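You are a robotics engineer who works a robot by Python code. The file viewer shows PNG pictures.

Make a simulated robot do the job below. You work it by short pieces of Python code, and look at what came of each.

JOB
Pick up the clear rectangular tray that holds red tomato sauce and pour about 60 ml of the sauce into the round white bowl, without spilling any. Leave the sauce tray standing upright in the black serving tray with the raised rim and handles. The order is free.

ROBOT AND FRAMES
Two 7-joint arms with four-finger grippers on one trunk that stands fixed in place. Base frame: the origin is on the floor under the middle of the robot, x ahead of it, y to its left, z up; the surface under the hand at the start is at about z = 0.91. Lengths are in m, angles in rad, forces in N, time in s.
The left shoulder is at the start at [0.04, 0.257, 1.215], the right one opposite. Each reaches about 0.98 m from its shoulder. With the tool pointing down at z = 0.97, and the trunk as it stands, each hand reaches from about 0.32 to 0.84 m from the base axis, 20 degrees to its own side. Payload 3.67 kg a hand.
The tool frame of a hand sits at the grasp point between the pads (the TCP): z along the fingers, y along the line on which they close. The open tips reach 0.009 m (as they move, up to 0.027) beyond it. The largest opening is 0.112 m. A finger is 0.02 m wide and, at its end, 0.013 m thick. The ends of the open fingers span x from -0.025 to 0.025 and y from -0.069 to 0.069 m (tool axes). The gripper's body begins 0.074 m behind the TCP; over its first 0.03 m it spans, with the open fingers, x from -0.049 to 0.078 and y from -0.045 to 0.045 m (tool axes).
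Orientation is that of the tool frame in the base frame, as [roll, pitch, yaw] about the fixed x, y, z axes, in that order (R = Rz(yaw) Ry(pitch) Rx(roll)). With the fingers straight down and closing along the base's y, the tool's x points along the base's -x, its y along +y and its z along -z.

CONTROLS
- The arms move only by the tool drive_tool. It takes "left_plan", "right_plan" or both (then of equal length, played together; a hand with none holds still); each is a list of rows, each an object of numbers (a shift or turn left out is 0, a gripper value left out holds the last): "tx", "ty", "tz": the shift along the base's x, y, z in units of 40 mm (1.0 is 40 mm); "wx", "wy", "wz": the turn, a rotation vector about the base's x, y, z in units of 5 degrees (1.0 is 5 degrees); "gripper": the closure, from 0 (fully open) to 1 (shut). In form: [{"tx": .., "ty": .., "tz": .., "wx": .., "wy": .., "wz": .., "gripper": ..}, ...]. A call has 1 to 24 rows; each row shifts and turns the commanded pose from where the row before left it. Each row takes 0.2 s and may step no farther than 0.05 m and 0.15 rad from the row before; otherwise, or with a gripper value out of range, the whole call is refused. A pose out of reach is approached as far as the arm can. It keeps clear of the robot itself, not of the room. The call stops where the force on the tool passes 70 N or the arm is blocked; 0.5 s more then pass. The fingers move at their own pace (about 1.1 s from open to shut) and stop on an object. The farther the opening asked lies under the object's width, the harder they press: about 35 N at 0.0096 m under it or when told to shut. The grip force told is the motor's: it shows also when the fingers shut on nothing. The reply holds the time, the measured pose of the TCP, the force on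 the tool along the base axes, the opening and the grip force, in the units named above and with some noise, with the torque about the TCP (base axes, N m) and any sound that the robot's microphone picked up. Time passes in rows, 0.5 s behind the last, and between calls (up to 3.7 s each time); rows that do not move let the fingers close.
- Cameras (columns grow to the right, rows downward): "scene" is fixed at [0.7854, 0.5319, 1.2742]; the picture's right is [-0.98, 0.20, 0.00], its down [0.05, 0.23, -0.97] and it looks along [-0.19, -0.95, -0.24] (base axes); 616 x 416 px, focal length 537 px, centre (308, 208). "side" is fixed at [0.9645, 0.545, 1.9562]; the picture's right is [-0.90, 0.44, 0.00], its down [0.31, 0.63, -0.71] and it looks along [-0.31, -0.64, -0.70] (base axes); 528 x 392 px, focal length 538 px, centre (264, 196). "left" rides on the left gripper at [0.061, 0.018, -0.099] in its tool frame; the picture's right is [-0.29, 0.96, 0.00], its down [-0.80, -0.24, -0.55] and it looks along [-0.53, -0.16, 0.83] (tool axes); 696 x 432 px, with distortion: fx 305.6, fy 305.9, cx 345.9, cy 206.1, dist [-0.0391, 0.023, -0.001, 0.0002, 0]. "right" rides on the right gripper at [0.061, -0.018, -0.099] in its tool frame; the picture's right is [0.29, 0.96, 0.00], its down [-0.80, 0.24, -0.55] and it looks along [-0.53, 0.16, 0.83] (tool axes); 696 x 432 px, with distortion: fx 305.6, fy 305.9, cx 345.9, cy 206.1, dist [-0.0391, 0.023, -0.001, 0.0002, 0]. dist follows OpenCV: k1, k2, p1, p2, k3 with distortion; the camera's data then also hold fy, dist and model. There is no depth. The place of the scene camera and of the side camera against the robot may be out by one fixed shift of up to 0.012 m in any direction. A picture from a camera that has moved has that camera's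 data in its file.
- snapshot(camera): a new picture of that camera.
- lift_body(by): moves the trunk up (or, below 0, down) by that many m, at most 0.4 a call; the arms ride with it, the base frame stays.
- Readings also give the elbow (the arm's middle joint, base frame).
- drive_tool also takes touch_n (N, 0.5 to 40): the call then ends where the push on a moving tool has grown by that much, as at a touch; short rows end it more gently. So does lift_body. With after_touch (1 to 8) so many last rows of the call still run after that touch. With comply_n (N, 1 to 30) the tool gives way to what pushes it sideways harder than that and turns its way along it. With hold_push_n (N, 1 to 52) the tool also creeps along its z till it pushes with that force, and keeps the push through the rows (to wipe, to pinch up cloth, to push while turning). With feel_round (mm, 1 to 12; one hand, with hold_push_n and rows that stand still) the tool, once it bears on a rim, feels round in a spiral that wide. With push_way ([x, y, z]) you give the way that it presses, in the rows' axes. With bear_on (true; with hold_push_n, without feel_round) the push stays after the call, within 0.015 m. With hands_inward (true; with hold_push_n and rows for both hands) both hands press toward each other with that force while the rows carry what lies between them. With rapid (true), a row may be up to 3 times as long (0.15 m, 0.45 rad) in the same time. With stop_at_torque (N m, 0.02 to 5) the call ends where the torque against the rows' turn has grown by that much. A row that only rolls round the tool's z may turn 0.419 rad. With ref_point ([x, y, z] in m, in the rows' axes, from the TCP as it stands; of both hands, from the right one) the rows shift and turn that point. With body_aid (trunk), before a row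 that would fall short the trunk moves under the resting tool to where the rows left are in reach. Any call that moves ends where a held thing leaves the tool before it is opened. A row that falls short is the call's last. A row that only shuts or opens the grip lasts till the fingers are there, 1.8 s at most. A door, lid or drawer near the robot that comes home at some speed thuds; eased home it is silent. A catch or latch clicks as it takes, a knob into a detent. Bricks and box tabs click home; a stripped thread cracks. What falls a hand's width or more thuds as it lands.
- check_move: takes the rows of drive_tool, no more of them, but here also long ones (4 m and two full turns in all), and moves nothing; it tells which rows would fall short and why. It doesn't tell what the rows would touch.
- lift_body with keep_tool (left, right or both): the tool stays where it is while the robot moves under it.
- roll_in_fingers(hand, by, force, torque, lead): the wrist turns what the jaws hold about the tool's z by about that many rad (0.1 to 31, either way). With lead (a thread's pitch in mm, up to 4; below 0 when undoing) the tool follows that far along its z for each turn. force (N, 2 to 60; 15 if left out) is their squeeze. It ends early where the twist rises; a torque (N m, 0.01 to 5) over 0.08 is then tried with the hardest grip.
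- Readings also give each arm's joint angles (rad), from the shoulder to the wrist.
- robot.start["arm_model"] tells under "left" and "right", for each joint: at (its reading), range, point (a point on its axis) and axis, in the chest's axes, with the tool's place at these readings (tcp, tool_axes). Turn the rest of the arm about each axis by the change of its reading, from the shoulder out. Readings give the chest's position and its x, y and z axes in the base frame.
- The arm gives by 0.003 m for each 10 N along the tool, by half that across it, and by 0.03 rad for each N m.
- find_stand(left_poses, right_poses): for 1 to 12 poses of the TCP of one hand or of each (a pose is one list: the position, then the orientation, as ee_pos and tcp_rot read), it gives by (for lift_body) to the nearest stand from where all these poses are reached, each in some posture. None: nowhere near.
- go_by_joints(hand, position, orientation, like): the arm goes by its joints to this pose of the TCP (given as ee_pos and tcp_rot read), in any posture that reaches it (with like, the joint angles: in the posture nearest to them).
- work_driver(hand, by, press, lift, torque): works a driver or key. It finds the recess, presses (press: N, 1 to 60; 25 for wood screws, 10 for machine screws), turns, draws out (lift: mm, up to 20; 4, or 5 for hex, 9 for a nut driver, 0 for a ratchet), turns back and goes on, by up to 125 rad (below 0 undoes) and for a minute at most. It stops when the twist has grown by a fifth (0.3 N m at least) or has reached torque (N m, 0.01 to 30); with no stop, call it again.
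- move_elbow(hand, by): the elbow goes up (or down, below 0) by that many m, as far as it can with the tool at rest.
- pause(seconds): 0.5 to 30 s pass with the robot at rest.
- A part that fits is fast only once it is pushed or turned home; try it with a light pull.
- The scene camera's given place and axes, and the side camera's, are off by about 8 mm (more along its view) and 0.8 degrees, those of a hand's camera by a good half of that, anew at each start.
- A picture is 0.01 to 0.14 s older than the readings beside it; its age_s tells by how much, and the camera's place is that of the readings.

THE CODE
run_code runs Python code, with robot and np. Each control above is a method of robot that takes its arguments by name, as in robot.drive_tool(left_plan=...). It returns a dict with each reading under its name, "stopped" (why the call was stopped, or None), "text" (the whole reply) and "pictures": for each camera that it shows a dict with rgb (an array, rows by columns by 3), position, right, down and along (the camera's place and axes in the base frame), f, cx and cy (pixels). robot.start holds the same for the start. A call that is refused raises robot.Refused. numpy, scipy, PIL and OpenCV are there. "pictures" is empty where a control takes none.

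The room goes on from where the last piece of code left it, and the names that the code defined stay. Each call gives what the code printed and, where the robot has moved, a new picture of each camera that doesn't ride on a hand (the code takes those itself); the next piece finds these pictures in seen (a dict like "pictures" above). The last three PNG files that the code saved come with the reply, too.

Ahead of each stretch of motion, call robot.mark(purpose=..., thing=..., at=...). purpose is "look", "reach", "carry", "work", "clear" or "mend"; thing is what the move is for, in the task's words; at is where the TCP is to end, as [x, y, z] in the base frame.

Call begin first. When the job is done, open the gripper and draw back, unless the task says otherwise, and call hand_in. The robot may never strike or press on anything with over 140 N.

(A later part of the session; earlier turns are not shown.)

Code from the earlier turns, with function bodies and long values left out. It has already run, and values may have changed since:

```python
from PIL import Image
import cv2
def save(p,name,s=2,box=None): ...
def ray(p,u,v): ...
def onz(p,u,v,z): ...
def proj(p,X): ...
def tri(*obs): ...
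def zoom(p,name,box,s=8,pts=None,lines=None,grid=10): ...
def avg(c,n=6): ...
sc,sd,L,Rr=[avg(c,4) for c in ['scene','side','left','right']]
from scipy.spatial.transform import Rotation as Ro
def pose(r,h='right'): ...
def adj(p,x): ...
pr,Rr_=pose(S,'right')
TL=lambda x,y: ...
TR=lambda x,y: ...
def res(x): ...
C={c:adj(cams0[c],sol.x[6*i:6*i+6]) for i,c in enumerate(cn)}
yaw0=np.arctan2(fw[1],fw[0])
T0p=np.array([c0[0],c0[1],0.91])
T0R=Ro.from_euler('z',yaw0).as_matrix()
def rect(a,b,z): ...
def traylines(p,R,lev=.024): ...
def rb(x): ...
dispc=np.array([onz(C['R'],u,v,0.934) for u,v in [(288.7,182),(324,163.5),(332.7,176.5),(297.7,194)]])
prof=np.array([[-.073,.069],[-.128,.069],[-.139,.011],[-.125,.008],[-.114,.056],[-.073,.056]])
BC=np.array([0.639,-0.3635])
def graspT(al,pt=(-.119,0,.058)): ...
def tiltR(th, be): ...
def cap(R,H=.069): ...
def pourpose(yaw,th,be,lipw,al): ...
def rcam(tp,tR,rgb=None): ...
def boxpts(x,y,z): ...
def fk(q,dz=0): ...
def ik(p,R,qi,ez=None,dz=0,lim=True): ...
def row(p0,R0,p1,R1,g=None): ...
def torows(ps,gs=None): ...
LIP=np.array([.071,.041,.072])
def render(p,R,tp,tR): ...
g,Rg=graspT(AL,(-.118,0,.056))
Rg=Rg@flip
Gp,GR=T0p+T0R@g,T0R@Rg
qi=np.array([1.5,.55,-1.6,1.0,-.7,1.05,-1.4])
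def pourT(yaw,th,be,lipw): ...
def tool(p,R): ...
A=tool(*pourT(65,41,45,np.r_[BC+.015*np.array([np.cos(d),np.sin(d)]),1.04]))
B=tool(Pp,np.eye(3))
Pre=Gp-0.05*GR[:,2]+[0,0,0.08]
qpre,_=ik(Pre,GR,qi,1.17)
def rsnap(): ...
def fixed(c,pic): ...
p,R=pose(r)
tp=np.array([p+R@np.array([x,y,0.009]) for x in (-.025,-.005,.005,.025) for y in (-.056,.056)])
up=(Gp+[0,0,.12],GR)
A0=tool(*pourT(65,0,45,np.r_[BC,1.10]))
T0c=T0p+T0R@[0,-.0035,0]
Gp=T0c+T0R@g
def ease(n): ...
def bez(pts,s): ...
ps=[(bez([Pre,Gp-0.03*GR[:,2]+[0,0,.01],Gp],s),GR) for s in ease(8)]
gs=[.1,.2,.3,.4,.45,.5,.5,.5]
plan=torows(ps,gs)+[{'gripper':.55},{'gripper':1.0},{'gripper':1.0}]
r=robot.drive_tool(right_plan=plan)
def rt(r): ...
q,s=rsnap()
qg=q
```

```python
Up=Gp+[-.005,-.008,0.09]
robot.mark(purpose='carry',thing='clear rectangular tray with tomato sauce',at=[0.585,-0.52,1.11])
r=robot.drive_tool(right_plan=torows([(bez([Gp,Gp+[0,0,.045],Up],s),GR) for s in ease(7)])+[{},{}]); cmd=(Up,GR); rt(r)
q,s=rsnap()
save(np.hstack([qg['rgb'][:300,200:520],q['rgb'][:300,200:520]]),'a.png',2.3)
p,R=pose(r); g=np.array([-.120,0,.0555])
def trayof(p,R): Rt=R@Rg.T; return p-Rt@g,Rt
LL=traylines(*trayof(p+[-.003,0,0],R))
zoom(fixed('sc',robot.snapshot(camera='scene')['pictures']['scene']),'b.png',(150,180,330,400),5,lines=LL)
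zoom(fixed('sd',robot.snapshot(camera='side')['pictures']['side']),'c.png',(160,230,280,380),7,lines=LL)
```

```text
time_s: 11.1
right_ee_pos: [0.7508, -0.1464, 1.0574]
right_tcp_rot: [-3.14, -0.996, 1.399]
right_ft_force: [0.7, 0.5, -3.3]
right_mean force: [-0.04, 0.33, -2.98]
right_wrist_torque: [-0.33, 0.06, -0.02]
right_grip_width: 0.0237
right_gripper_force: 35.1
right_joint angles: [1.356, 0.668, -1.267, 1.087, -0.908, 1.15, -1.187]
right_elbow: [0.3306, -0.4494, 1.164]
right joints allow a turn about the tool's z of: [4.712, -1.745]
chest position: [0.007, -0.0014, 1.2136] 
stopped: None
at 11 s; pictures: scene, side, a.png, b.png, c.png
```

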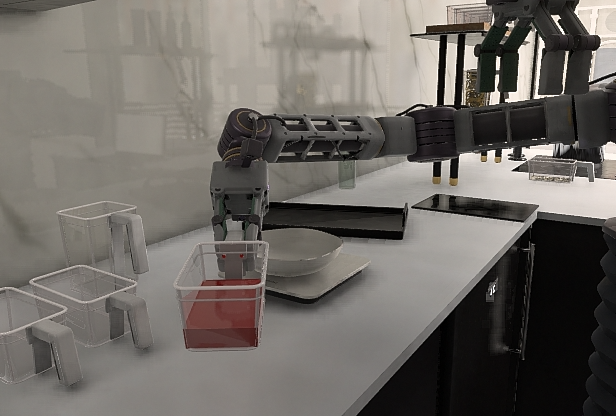

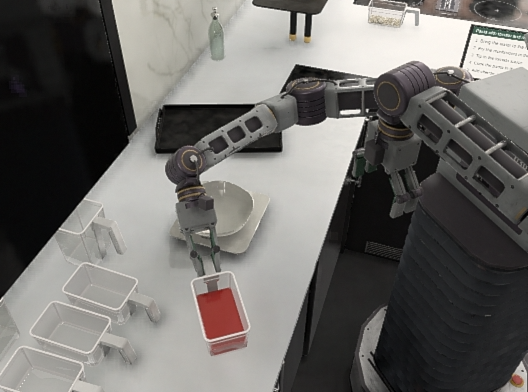

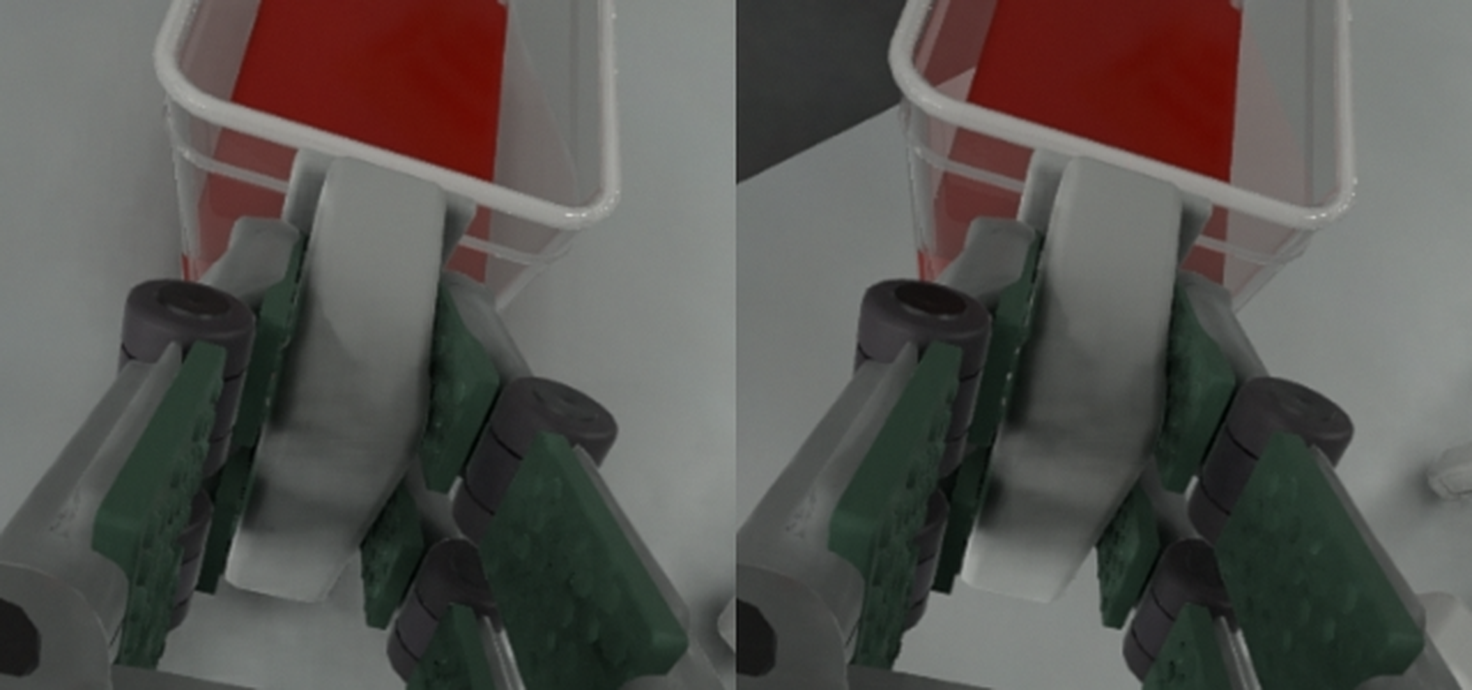

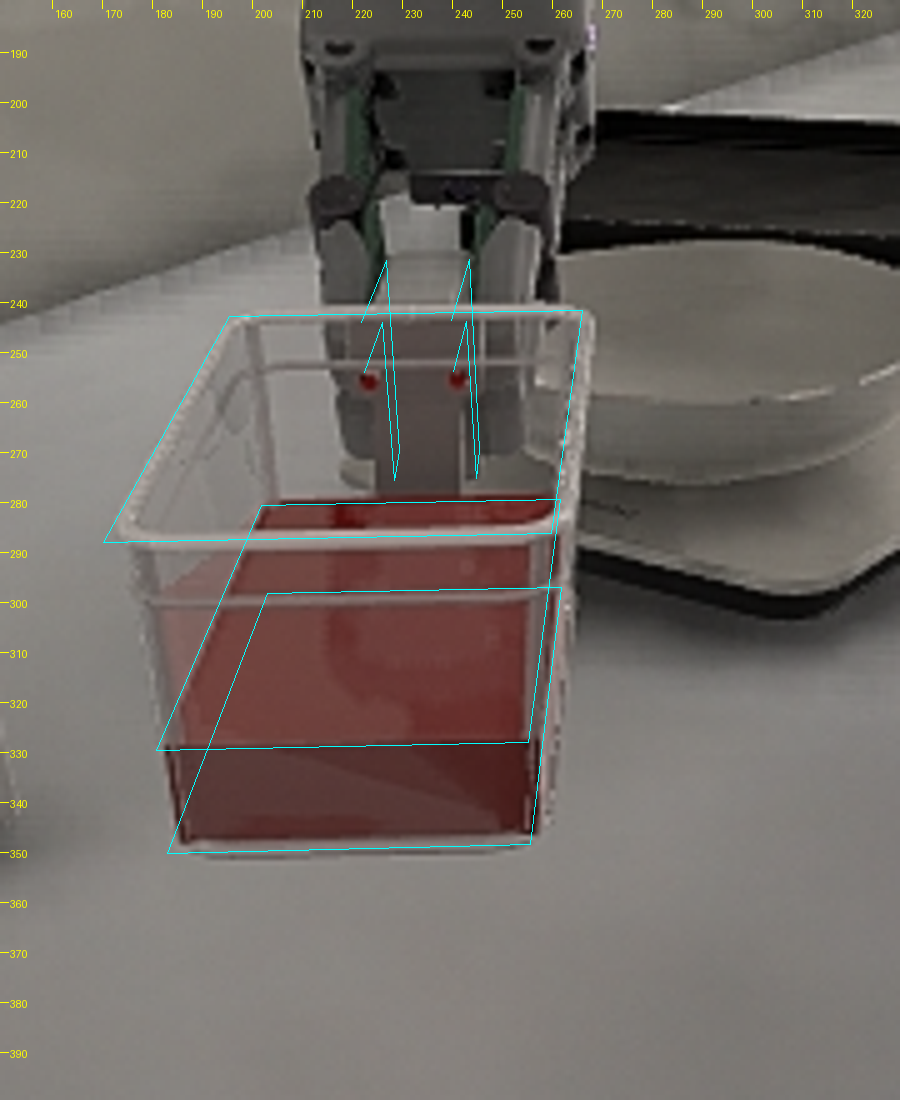

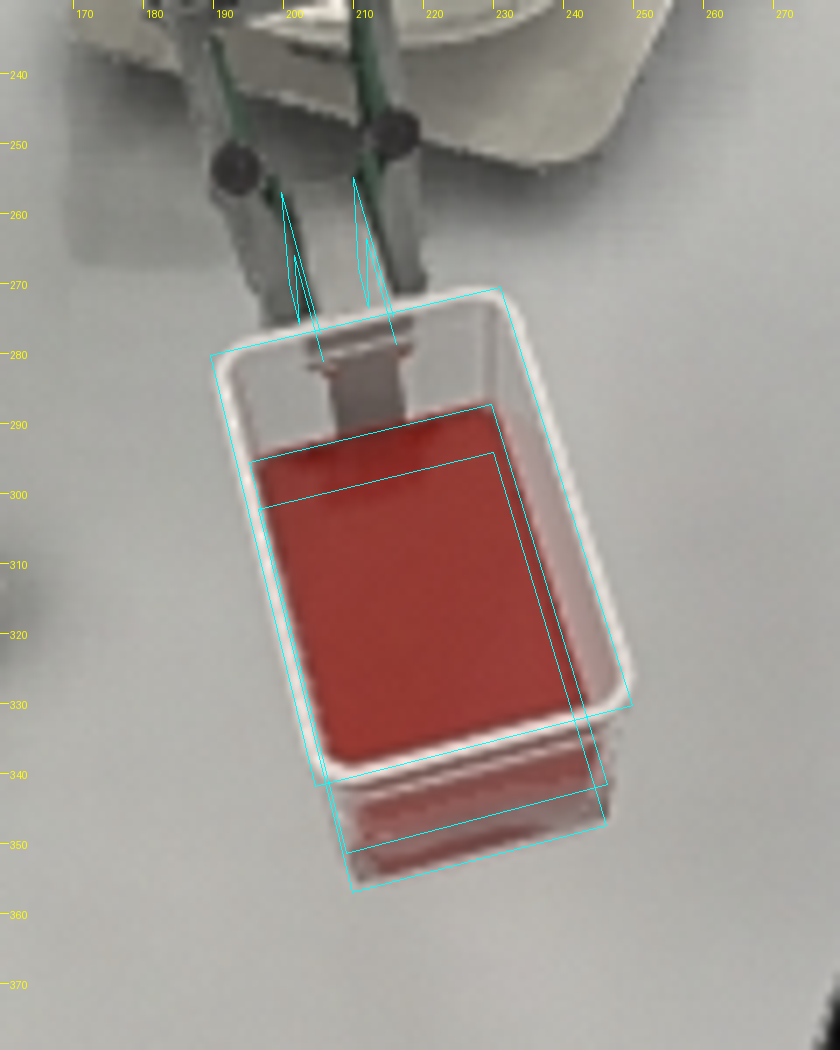

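```python
rs=np.random.RandomState(0); U=rs.rand(400000,3)*[.142,.082,.070]+[-.071,-.041,.002]
f=(U[:,2]-.002)/.07; U=U[(abs(U[:,0])<.0645+.0065*f)&(abs(U[:,1])<.035+.006*f)]; dV=.142*.082*.07*1e6/400000
print('V',(U[:,2]<.0245).sum()*dV)
def cap2(R): n=R[2]; return (U@n<n@np.array([.070,.040,.072])).sum()*dV
BE=42;YAW=63
print([(t,round(cap2(tiltR(t,BE))),round(cap(tiltR(t,BE)))) for t in range(26,48,2)])
d=np.radians(YAW+BE); D=np.array([np.cos(d),np.sin(d)])
LW=np.r_[BC+[.003,0]+.006*D,1.034]
# surfaces
tt=np.linspace(0,6.283,90); bowl=np.vstack([np.c_[BC[0]+.003+rr*np.cos(tt),BC[1]+rr*np.sin(tt),tt*0+zz] for rr,zz in[(.096,.989),(.09,.982),(.08,.968),(.06,.952),(.03,.942)]])
def dens(Lp,n=25): return np.vstack([np.linspace(a,b,n) for a,b in zip(Lp,Lp[1:])])
tsurf=np.vstack([boxpts(np.linspace(-.067,.067,28),np.linspace(-.037,.037,16),[0]),dens(rect(.075,.045,.07)),dens(rect(.071,.041,.035)),dens(np.array([[x,0,z] for x,z in prof]))])
from scipy.spatial import cKDTree
kd=cKDTree(bowl)
hand=boxpts(np.linspace(-.05,.05,6),np.linspace(-.045,.045,6),np.linspace(-.2,-.074,8))
def clear(p,R):
    tp,tR=tool(p,R); return round(kd.query(p+tsurf@R.T)[0].min(),3),round(kd.query(tp+hand@tR.T)[0].min(),3)
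pt,Rt=trayof(*cmd); L0=pt+Rt@LIP; print(L0)
N=20; TH1=27; L1=LW+[0,0,.008]
carry=[]
for i,s in enumerate(ease(N)):
    u=np.clip((i/N-.45)/.55,0,1); th=TH1*u*u*(3-2*u)
    lw=bez([L0,L0+[-.03,-.08,.045],L1+[.04,.10,.06],L1],s); yw=np.degrees(yaw0)+(YAW-np.degrees(yaw0))*s
    T=pourT(yw,th,BE,lw); carry.append(tool(*T)); print(i,round(th,1),lw.round(3),carry[-1][0].round(3),clear(*T))
for th in[30,34,38,42,46]: print(th,clear(*pourT(YAW,th,BE,LW)))
crow=torows(carry); print(max(np.linalg.norm([a['tx'],a['ty'],a['tz']]) for a in crow)*.04, robot.check_move(right_plan=crow)['text'])
ims=[]
for th in[33,43]:
    T=pourT(YAW,th,BE,LW); ims.append(render(*T,*tool(*T)))
save(np.hstack(ims),'a.png',1)
```

```text
V 211.9941572
[(26, 311, 324), (28, 279, 293), (30, 248, 263), (32, 220, 235), (34, 194, 209), (36, 171, 186), (38, 150, 166), (40, 131, 147), (42, 115, 131), (44, 100, 116), (46, 87, 102)]
[0.7433 0.0493 1.0725]
0 0.0 [0.743 0.049 1.072] [ 0.751 -0.146  1.056] (np.float64(0.131), np.float64(0.082))
1 0.0 [0.743 0.048 1.073] [ 0.75  -0.148  1.057] (np.float64(0.129), np.float64(0.082))
2 0.0 [0.741 0.042 1.076] [ 0.747 -0.153  1.06 ] (np.float64(0.124), np.float64(0.081))
3 0.0 [0.738 0.033 1.08 ] [ 0.742 -0.162  1.064] (np.float64(0.115), np.float64(0.08))
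4 0.0 [0.734 0.02  1.085] [ 0.736 -0.175  1.068] (np.float64(0.102), np.float64(0.08))
5 0.0 [0.729 0.002 1.089] [ 0.728 -0.193  1.073] (np.float64(0.086), np.float64(0.082))
6 0.0 [ 0.723 -0.02   1.093] [ 0.719 -0.216  1.077] (np.float64(0.068), np.float64(0.086))
7 0.0 [ 0.717 -0.047  1.096] [ 0.708 -0.242  1.08 ] (np.float64(0.052), np.float64(0.09))
8 0.0 [ 0.71  -0.078  1.098] [ 0.698 -0.273  1.082] (np.float64(0.046), np.float64(0.094))
9 0.0 [ 0.703 -0.111  1.098] [ 0.686 -0.306  1.082] (np.float64(0.045), np.float64(0.094))
10 0.6 [ 0.696 -0.147  1.097] [ 0.674 -0.341  1.082] (np.float64(0.037), np.float64(0.093))
11 2.4 [ 0.688 -0.182  1.093] [ 0.662 -0.376  1.084] (np.float64(0.035), np.float64(0.095))
12 4.9 [ 0.68  -0.217  1.088] [ 0.65  -0.411  1.086] (np.float64(0.031), np.float64(0.105))
13 8.1 [ 0.673 -0.249  1.082] [ 0.639 -0.442  1.089] (np.float64(0.023), np.float64(0.124))
14 11.7 [ 0.665 -0.278  1.074] [ 0.627 -0.469  1.093] (np.float64(0.024), np.float64(0.146))
15 15.3 [ 0.659 -0.303  1.067] [ 0.617 -0.492  1.096] (np.float64(0.023), np.float64(0.166))
16 18.9 [ 0.653 -0.323  1.059] [ 0.607 -0.509  1.098] (np.float64(0.022), np.float64(0.183))
17 22.1 [ 0.648 -0.338  1.052] [ 0.599 -0.522  1.101] (np.float64(0.019), np.float64(0.194))
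18 24.6 [ 0.644 -0.349  1.047] [ 0.593 -0.53   1.103] (np.float64(0.017), np.float64(0.201))
19 26.4 [ 0.641 -0.356  1.043] [ 0.589 -0.534  1.104] (np.float64(0.015), np.float64(0.204))
20 27.0 [ 0.64  -0.358  1.042] [ 0.587 -0.536  1.104] (np.float64(0.014), np.float64(0.205))
30 (np.float64(0.01), np.float64(0.203))
34 (np.float64(0.015), np.float64(0.208))
38 (np.float64(0.019), np.float64(0.212))
42 (np.float64(0.023), np.float64(0.216))
46 (np.float64(0.027), np.float64(0.22))
0.037395332605306496 every row is in reach
at 11 s; pictures: scene, side, a.png
```

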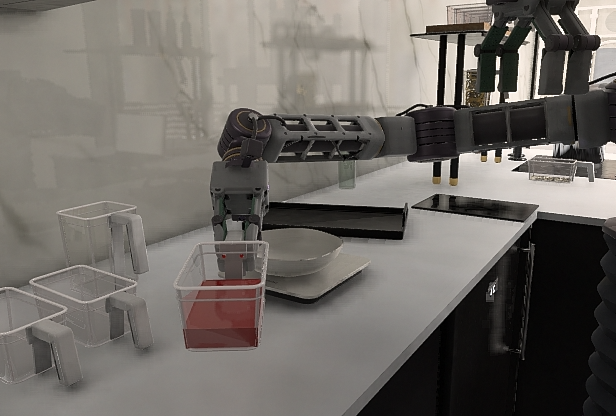

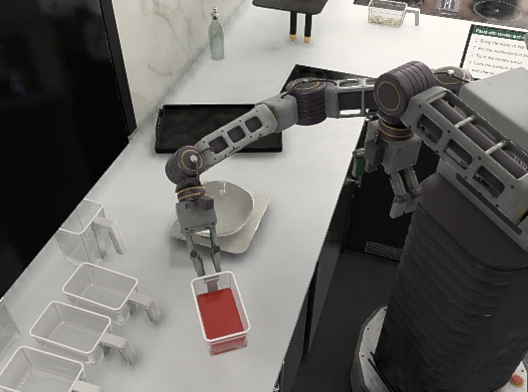

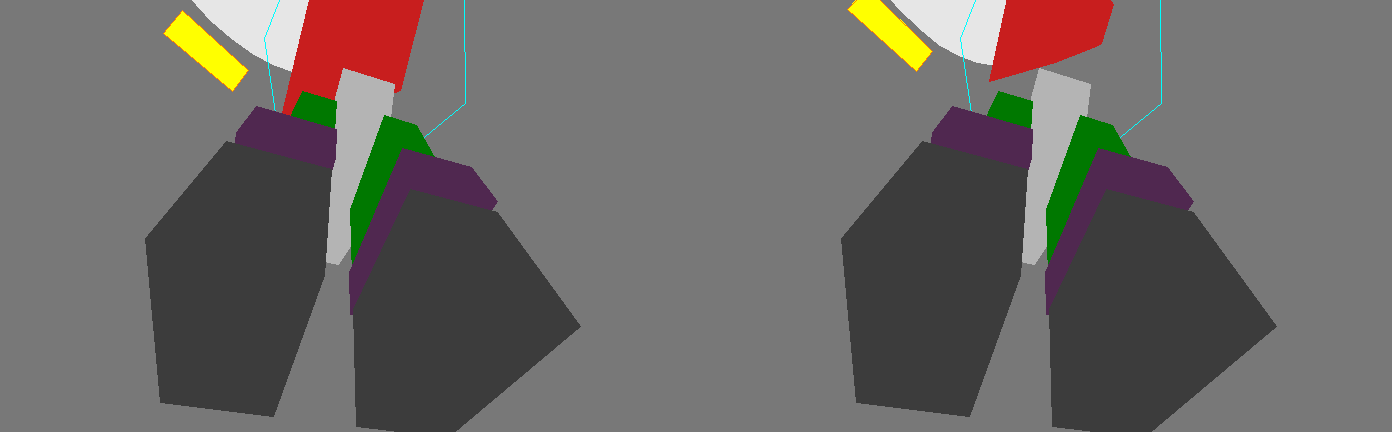

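```python
YAW=61; d=np.radians(YAW+BE); D=np.array([np.cos(d),np.sin(d)])
def lipat(th): return np.r_[BC+[.003,0]+.006*D, np.interp(th,[27,34,38],[1.047,1.036,1.033])]
L1=lipat(TH1); carry=[]
for i,s in enumerate(ease(N)):
    u=np.clip((i/N-.45)/.55,0,1); th=TH1*u*u*(3-2*u)
    lw=bez([L0,L0+[-.03,-.08,.045],L1+[.04,.10,.06],L1],s); yw=np.degrees(yaw0)+(YAW-np.degrees(yaw0))*s
    carry.append(tool(*pourT(yw,th,BE,lw)))
robot.mark(purpose='carry',thing='clear rectangular tray with tomato sauce',at=carry[-1][0].tolist())
r=robot.drive_tool(right_plan=torows(carry)); cmd=carry[-1]; TH=TH1; rt(r)
def look(r=None):
    q,s=rsnap()
    a=fixed('sc',robot.snapshot(camera='scene')['pictures']['scene']); b=fixed('sd',robot.snapshot(camera='side')['pictures']['side'])
    if r is not None:
        p,R=pose(r); pt,Rt=trayof(p,R); print('tilt',np.degrees(np.arccos(Rt[2,2])).round(2),'lip',pt+Rt@LIP,'err',p-cmd[0],np.degrees(Ro.from_matrix(R@cmd[1].T).as_rotvec()))
    zoom(a,'a.png',(200,140,400,310),5,grid=0); zoom(b,'b.png',(150,110,300,265),6,grid=0)
    A_=Image.open('a.png');B_=Image.open('b.png'); im=Image.new('RGB',(A_.width+B_.width,max(A_.height,B_.height))); im.paste(A_,(0,0)); im.paste(B_,(A_.width,0)); im.save('a.png')
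    import os; os.remove('b.png')
    im=Image.fromarray(q['rgb']).resize((1392,864),Image.BICUBIC); im.paste(Image.fromarray(dispimg(q)),(0,864-200)); im.save('c.png')
    return q
def dispimg(q):
    c=dispc.mean(0); X=c+(dispc-c)*1.5
    H=cv2.getPerspectiveTransform(proj(q,X).astype(np.float32),np.float32([[480,200],[0,200],[0,0],[480,0]]))
    return cv2.warpPerspective(q['rgb'],H,(480,200),flags=cv2.INTER_CUBIC)
q=look(r)
```

```text
time_s: 15.5
right_ee_pos: [0.5811, -0.535, 1.1108]
right_tcp_rot: [2.769, -0.605, 1.338]
right_ft_force: [-0.9, 0.2, -3.6]
right_wrist_torque: [-0.28, 0.17, -0.01]
right_grip_width: 0.0237
right_gripper_force: 34.7
right_joint angles: [1.293, 1.56, -1.133, 1.595, -1.112, 1.197, -1.237]
right_elbow: [0.0741, -0.6087, 1.2222]
right joints allow a turn about the tool's z of: [4.189, -1.745]
chest position: [0.0055, -0.0027, 1.2146] 
stopped: None
tilt 26.59 lip [ 0.6403 -0.3584  1.0497] err [-0.0003 -0.0011  0.0016] [ 0.3983  0.0986 -0.0326]
at 16 s; pictures: scene, side, a.png, c.png
```

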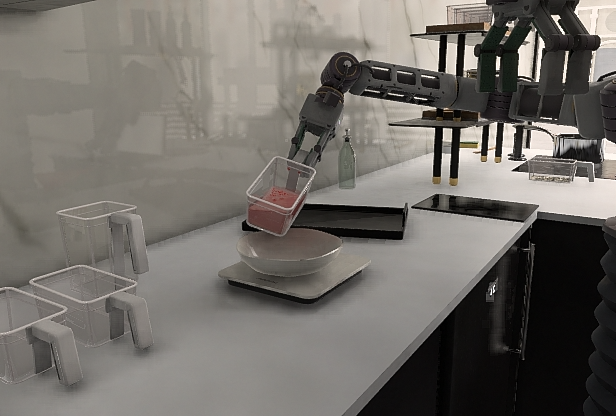

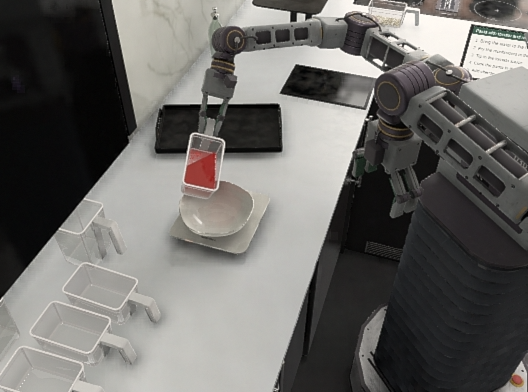

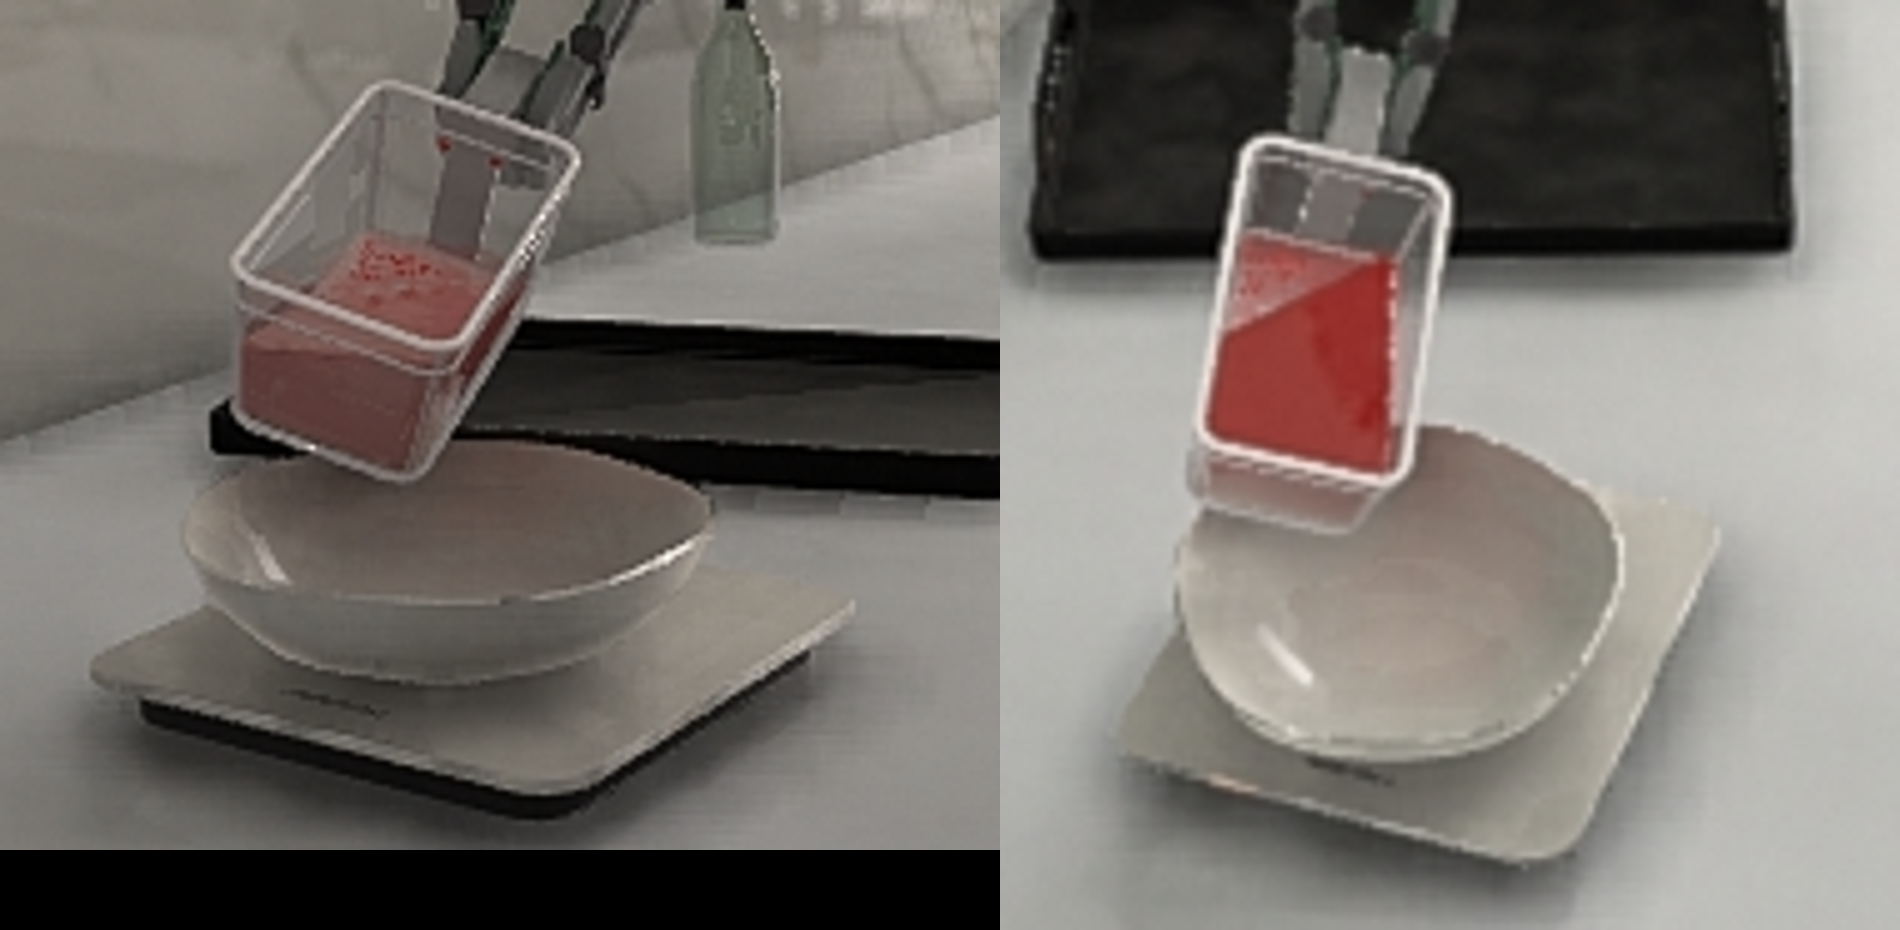

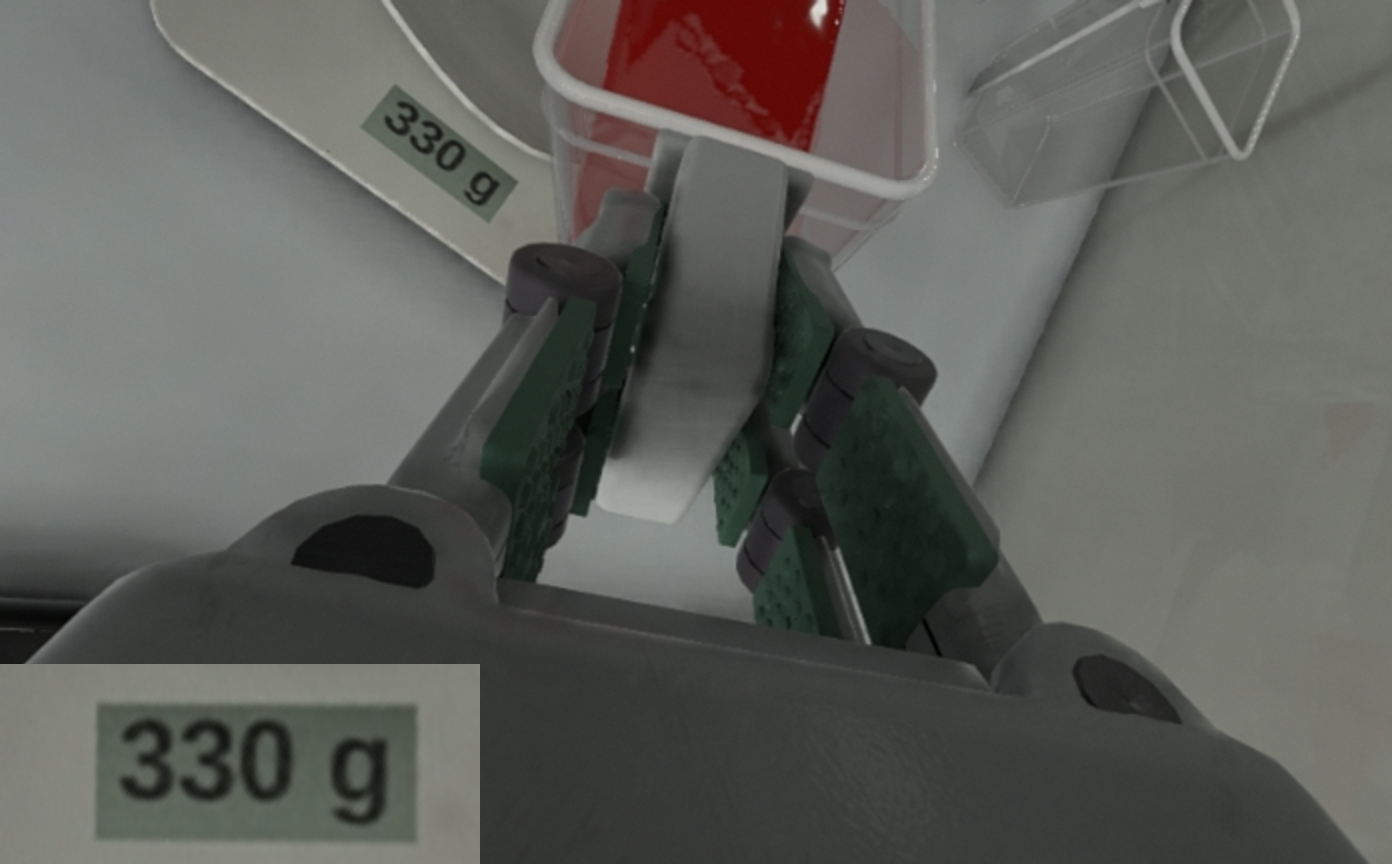

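```python
def tilt_to(th1,n):
    global cmd,TH
    ths=TH+(th1-TH)*np.sin(np.linspace(0,1,n+1)*np.pi/2)
    ps=[cmd]+[tool(*pourT(YAW,t,BE,lipat(t))) for t in ths[1:]]
    robot.mark(purpose='work',thing='pour tomato sauce into the round white bowl',at=ps[-1][0].tolist())
    r=robot.drive_tool(right_plan=torows(ps)); cmd=ps[-1]; TH=th1; return r
def watch(n=5):
    ims=[]
    for i in range(n):
        q,s=rsnap(); im=dispimg(q)[::2,::2].copy(); cv2.putText(im,str(s.get('time_s')),(2,14),0,.5,(255,255,0)); ims.append(im)
    save(np.hstack(ims),'w.png',1)
r=tilt_to(35,12); rt(r); watch(4); q=look(r)
```

```text
time_s: 19.1
right_ee_pos: [0.5785, -0.5237, 1.1197]
right_tcp_rot: [2.7, -0.473, 1.376]
right_ft_force: [0.4, 0.0, -2.4]
right_wrist_torque: [-0.22, 0.21, -0.02]
right_grip_width: 0.0237
right_gripper_force: 34.8
right_joint angles: [1.306, 1.578, -1.108, 1.7, -1.265, 1.187, -1.169]
right_elbow: [0.0689, -0.609, 1.2258]
right joints allow a turn about the tool's z of: [4.189, -1.745]
chest position: [0.0053, -0.0026, 1.2146] 
stopped: None
tilt 34.88 lip [ 0.6394 -0.3572  1.0361] err [-0.0006  0.0003  0.0008] [0.0841 0.1894 0.0978]
at 23 s; pictures: scene, side, w.png, a.png, c.png
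```

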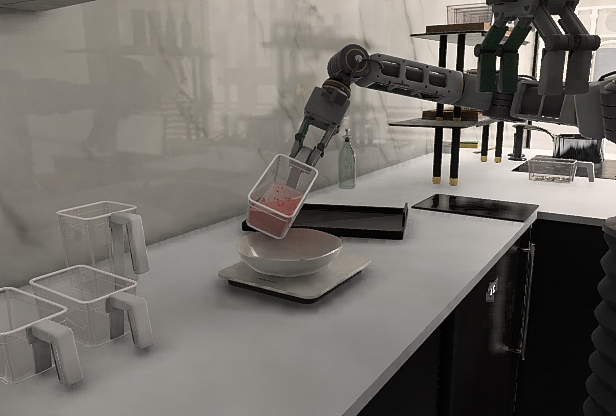

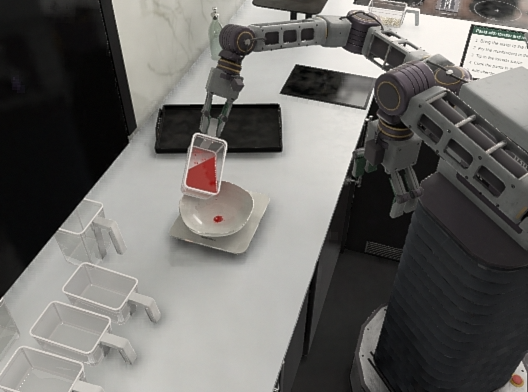

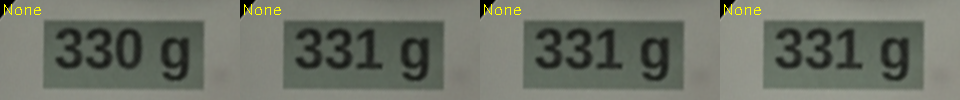

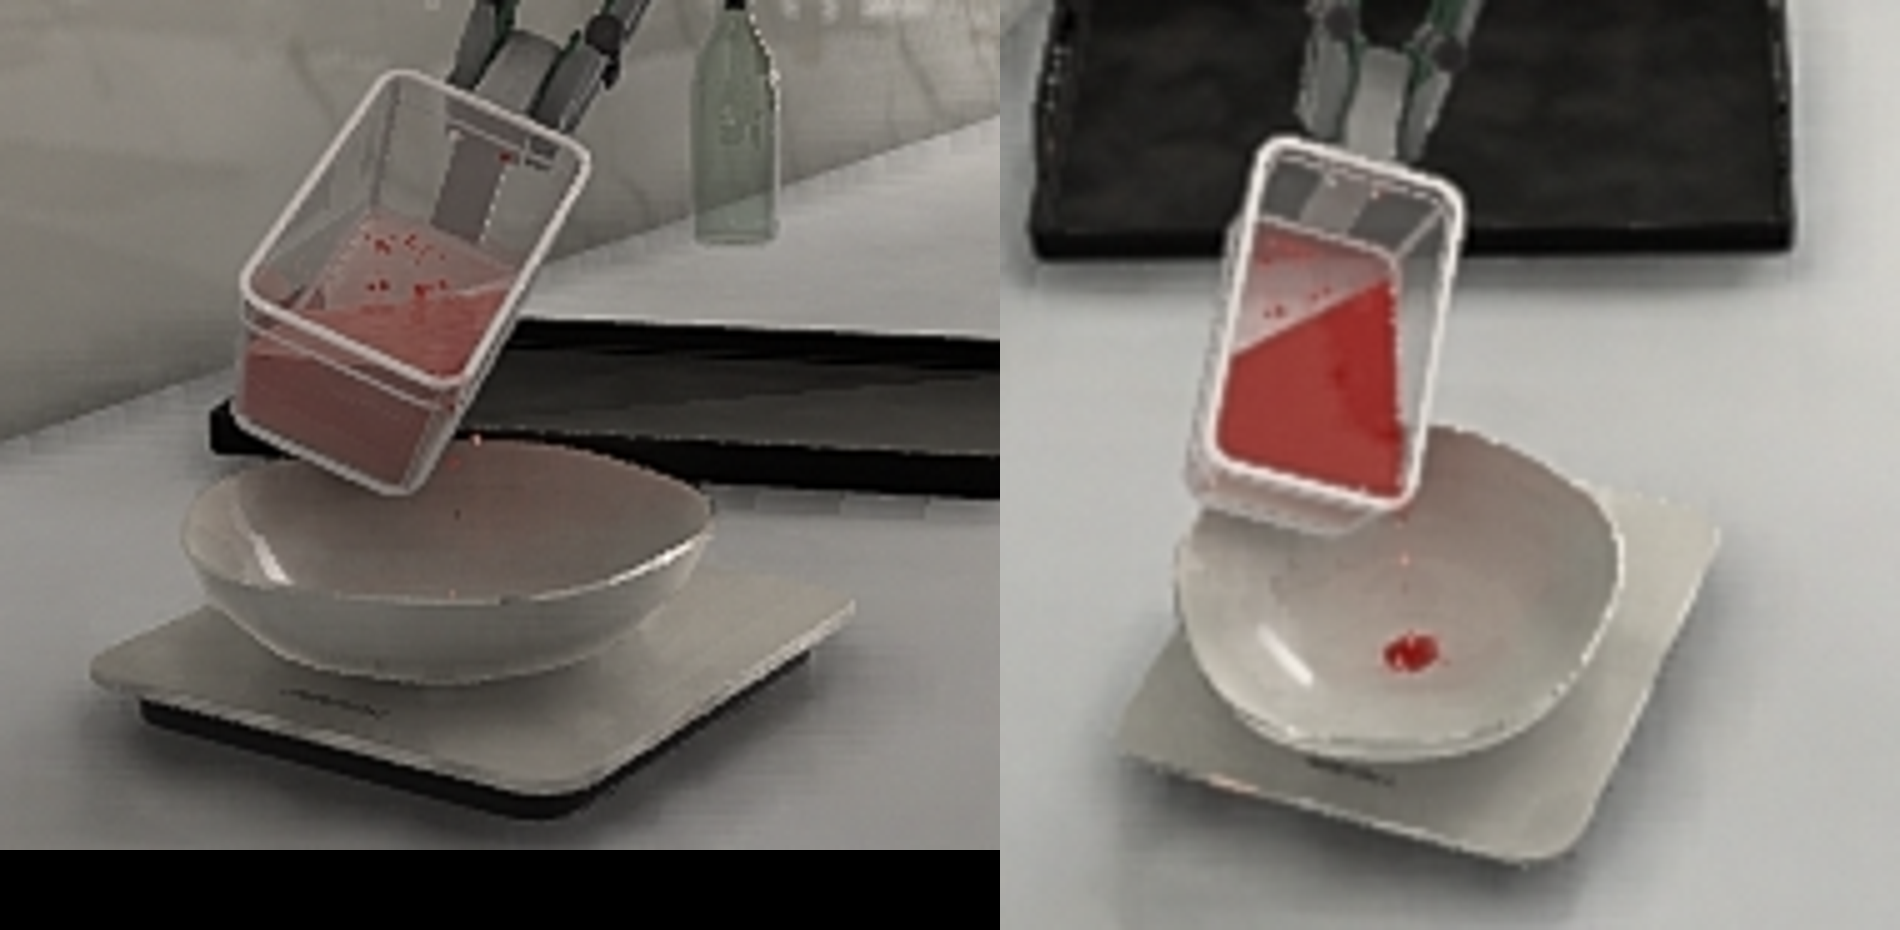

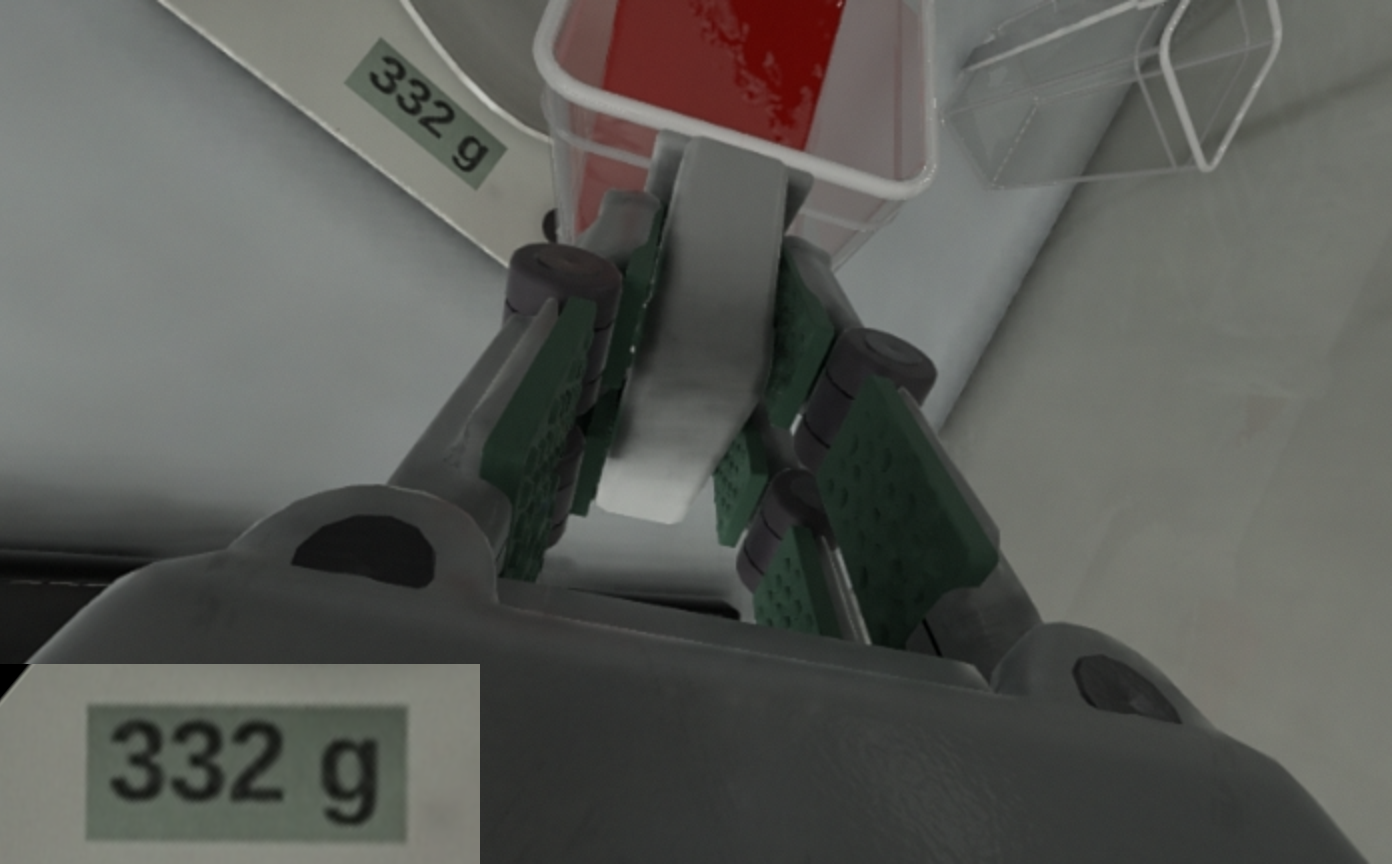

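```python
r=tilt_to(40,8); rt(r); watch(4); q=look(r)
```

```text
time_s: 25.5
right_ee_pos: [0.5769, -0.5157, 1.1294]
right_tcp_rot: [2.666, -0.395, 1.386]
right_ft_force: [1.0, 0.1, -3.5]
right_wrist_torque: [-0.23, 0.2, 0.01]
right_grip_width: 0.0237
right_gripper_force: 34.5
right_joint angles: [1.318, 1.578, -1.087, 1.754, -1.363, 1.208, -1.121]
right_elbow: [0.0677, -0.6081, 1.2253]
right joints allow a turn about the tool's z of: [4.014, -1.745]
chest position: [0.0053, -0.0026, 1.2146] 
stopped: None
tilt 39.68 lip [ 0.6399 -0.3568  1.0334] err [-0.0005  0.0006  0.0002] [ 0.2353  0.4177 -0.1717]
at 29 s; pictures: scene, side, w.png, a.png, c.png
```

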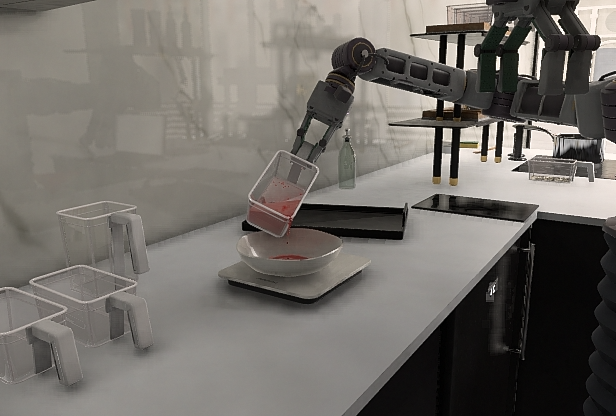

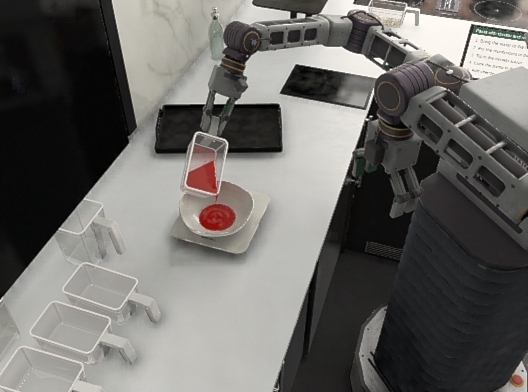

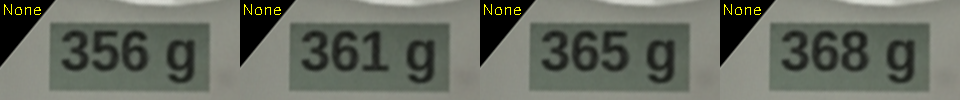

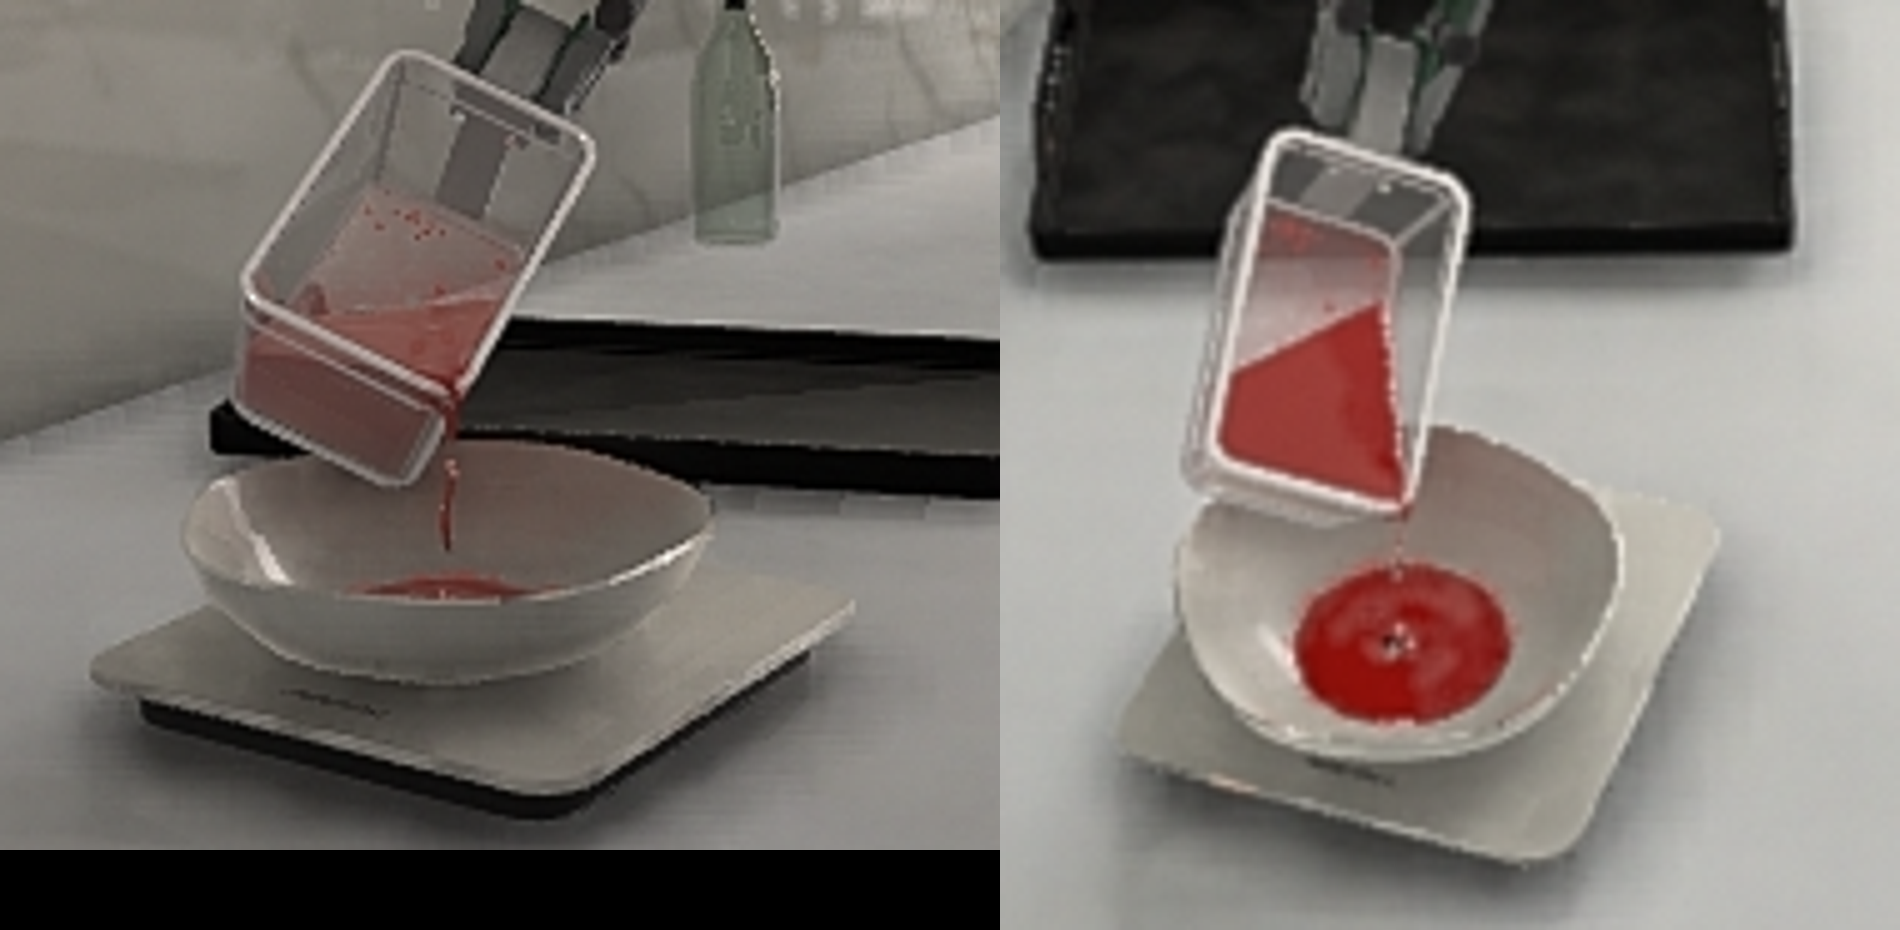

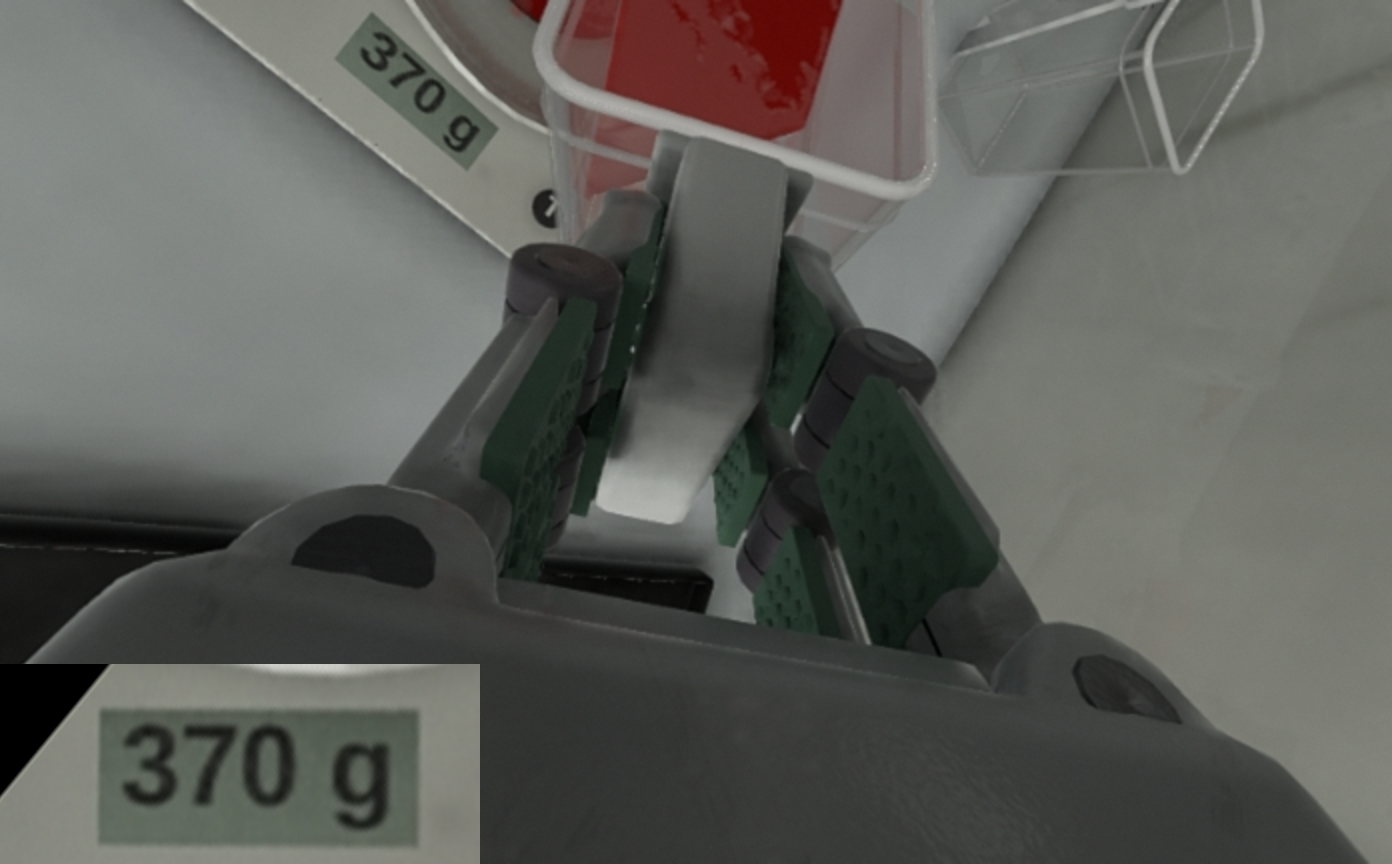

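```python
r=tilt_to(41.3,3); rt(r); watch(4)
p,R=pose(r); print(np.degrees(np.arccos(trayof(p,R)[1][2,2])))
```

```text
time_s: 30.9
right_ee_pos: [0.577, -0.5137, 1.1312]
right_tcp_rot: [2.649, -0.371, 1.392]
right_ft_force: [0.0, 0.5, -2.2]
right_wrist_torque: [-0.24, 0.22, -0.04]
right_grip_width: 0.0237
right_gripper_force: 34.3
right_joint angles: [1.319, 1.581, -1.082, 1.777, -1.393, 1.204, -1.107]
right_elbow: [0.0687, -0.6075, 1.2233]
right joints allow a turn about the tool's z of: [4.014, -1.745]
chest position: [0.0054, -0.0026, 1.2146] 
stopped: None
41.29725392110708
at 33 s; pictures: scene, side, w.png
```

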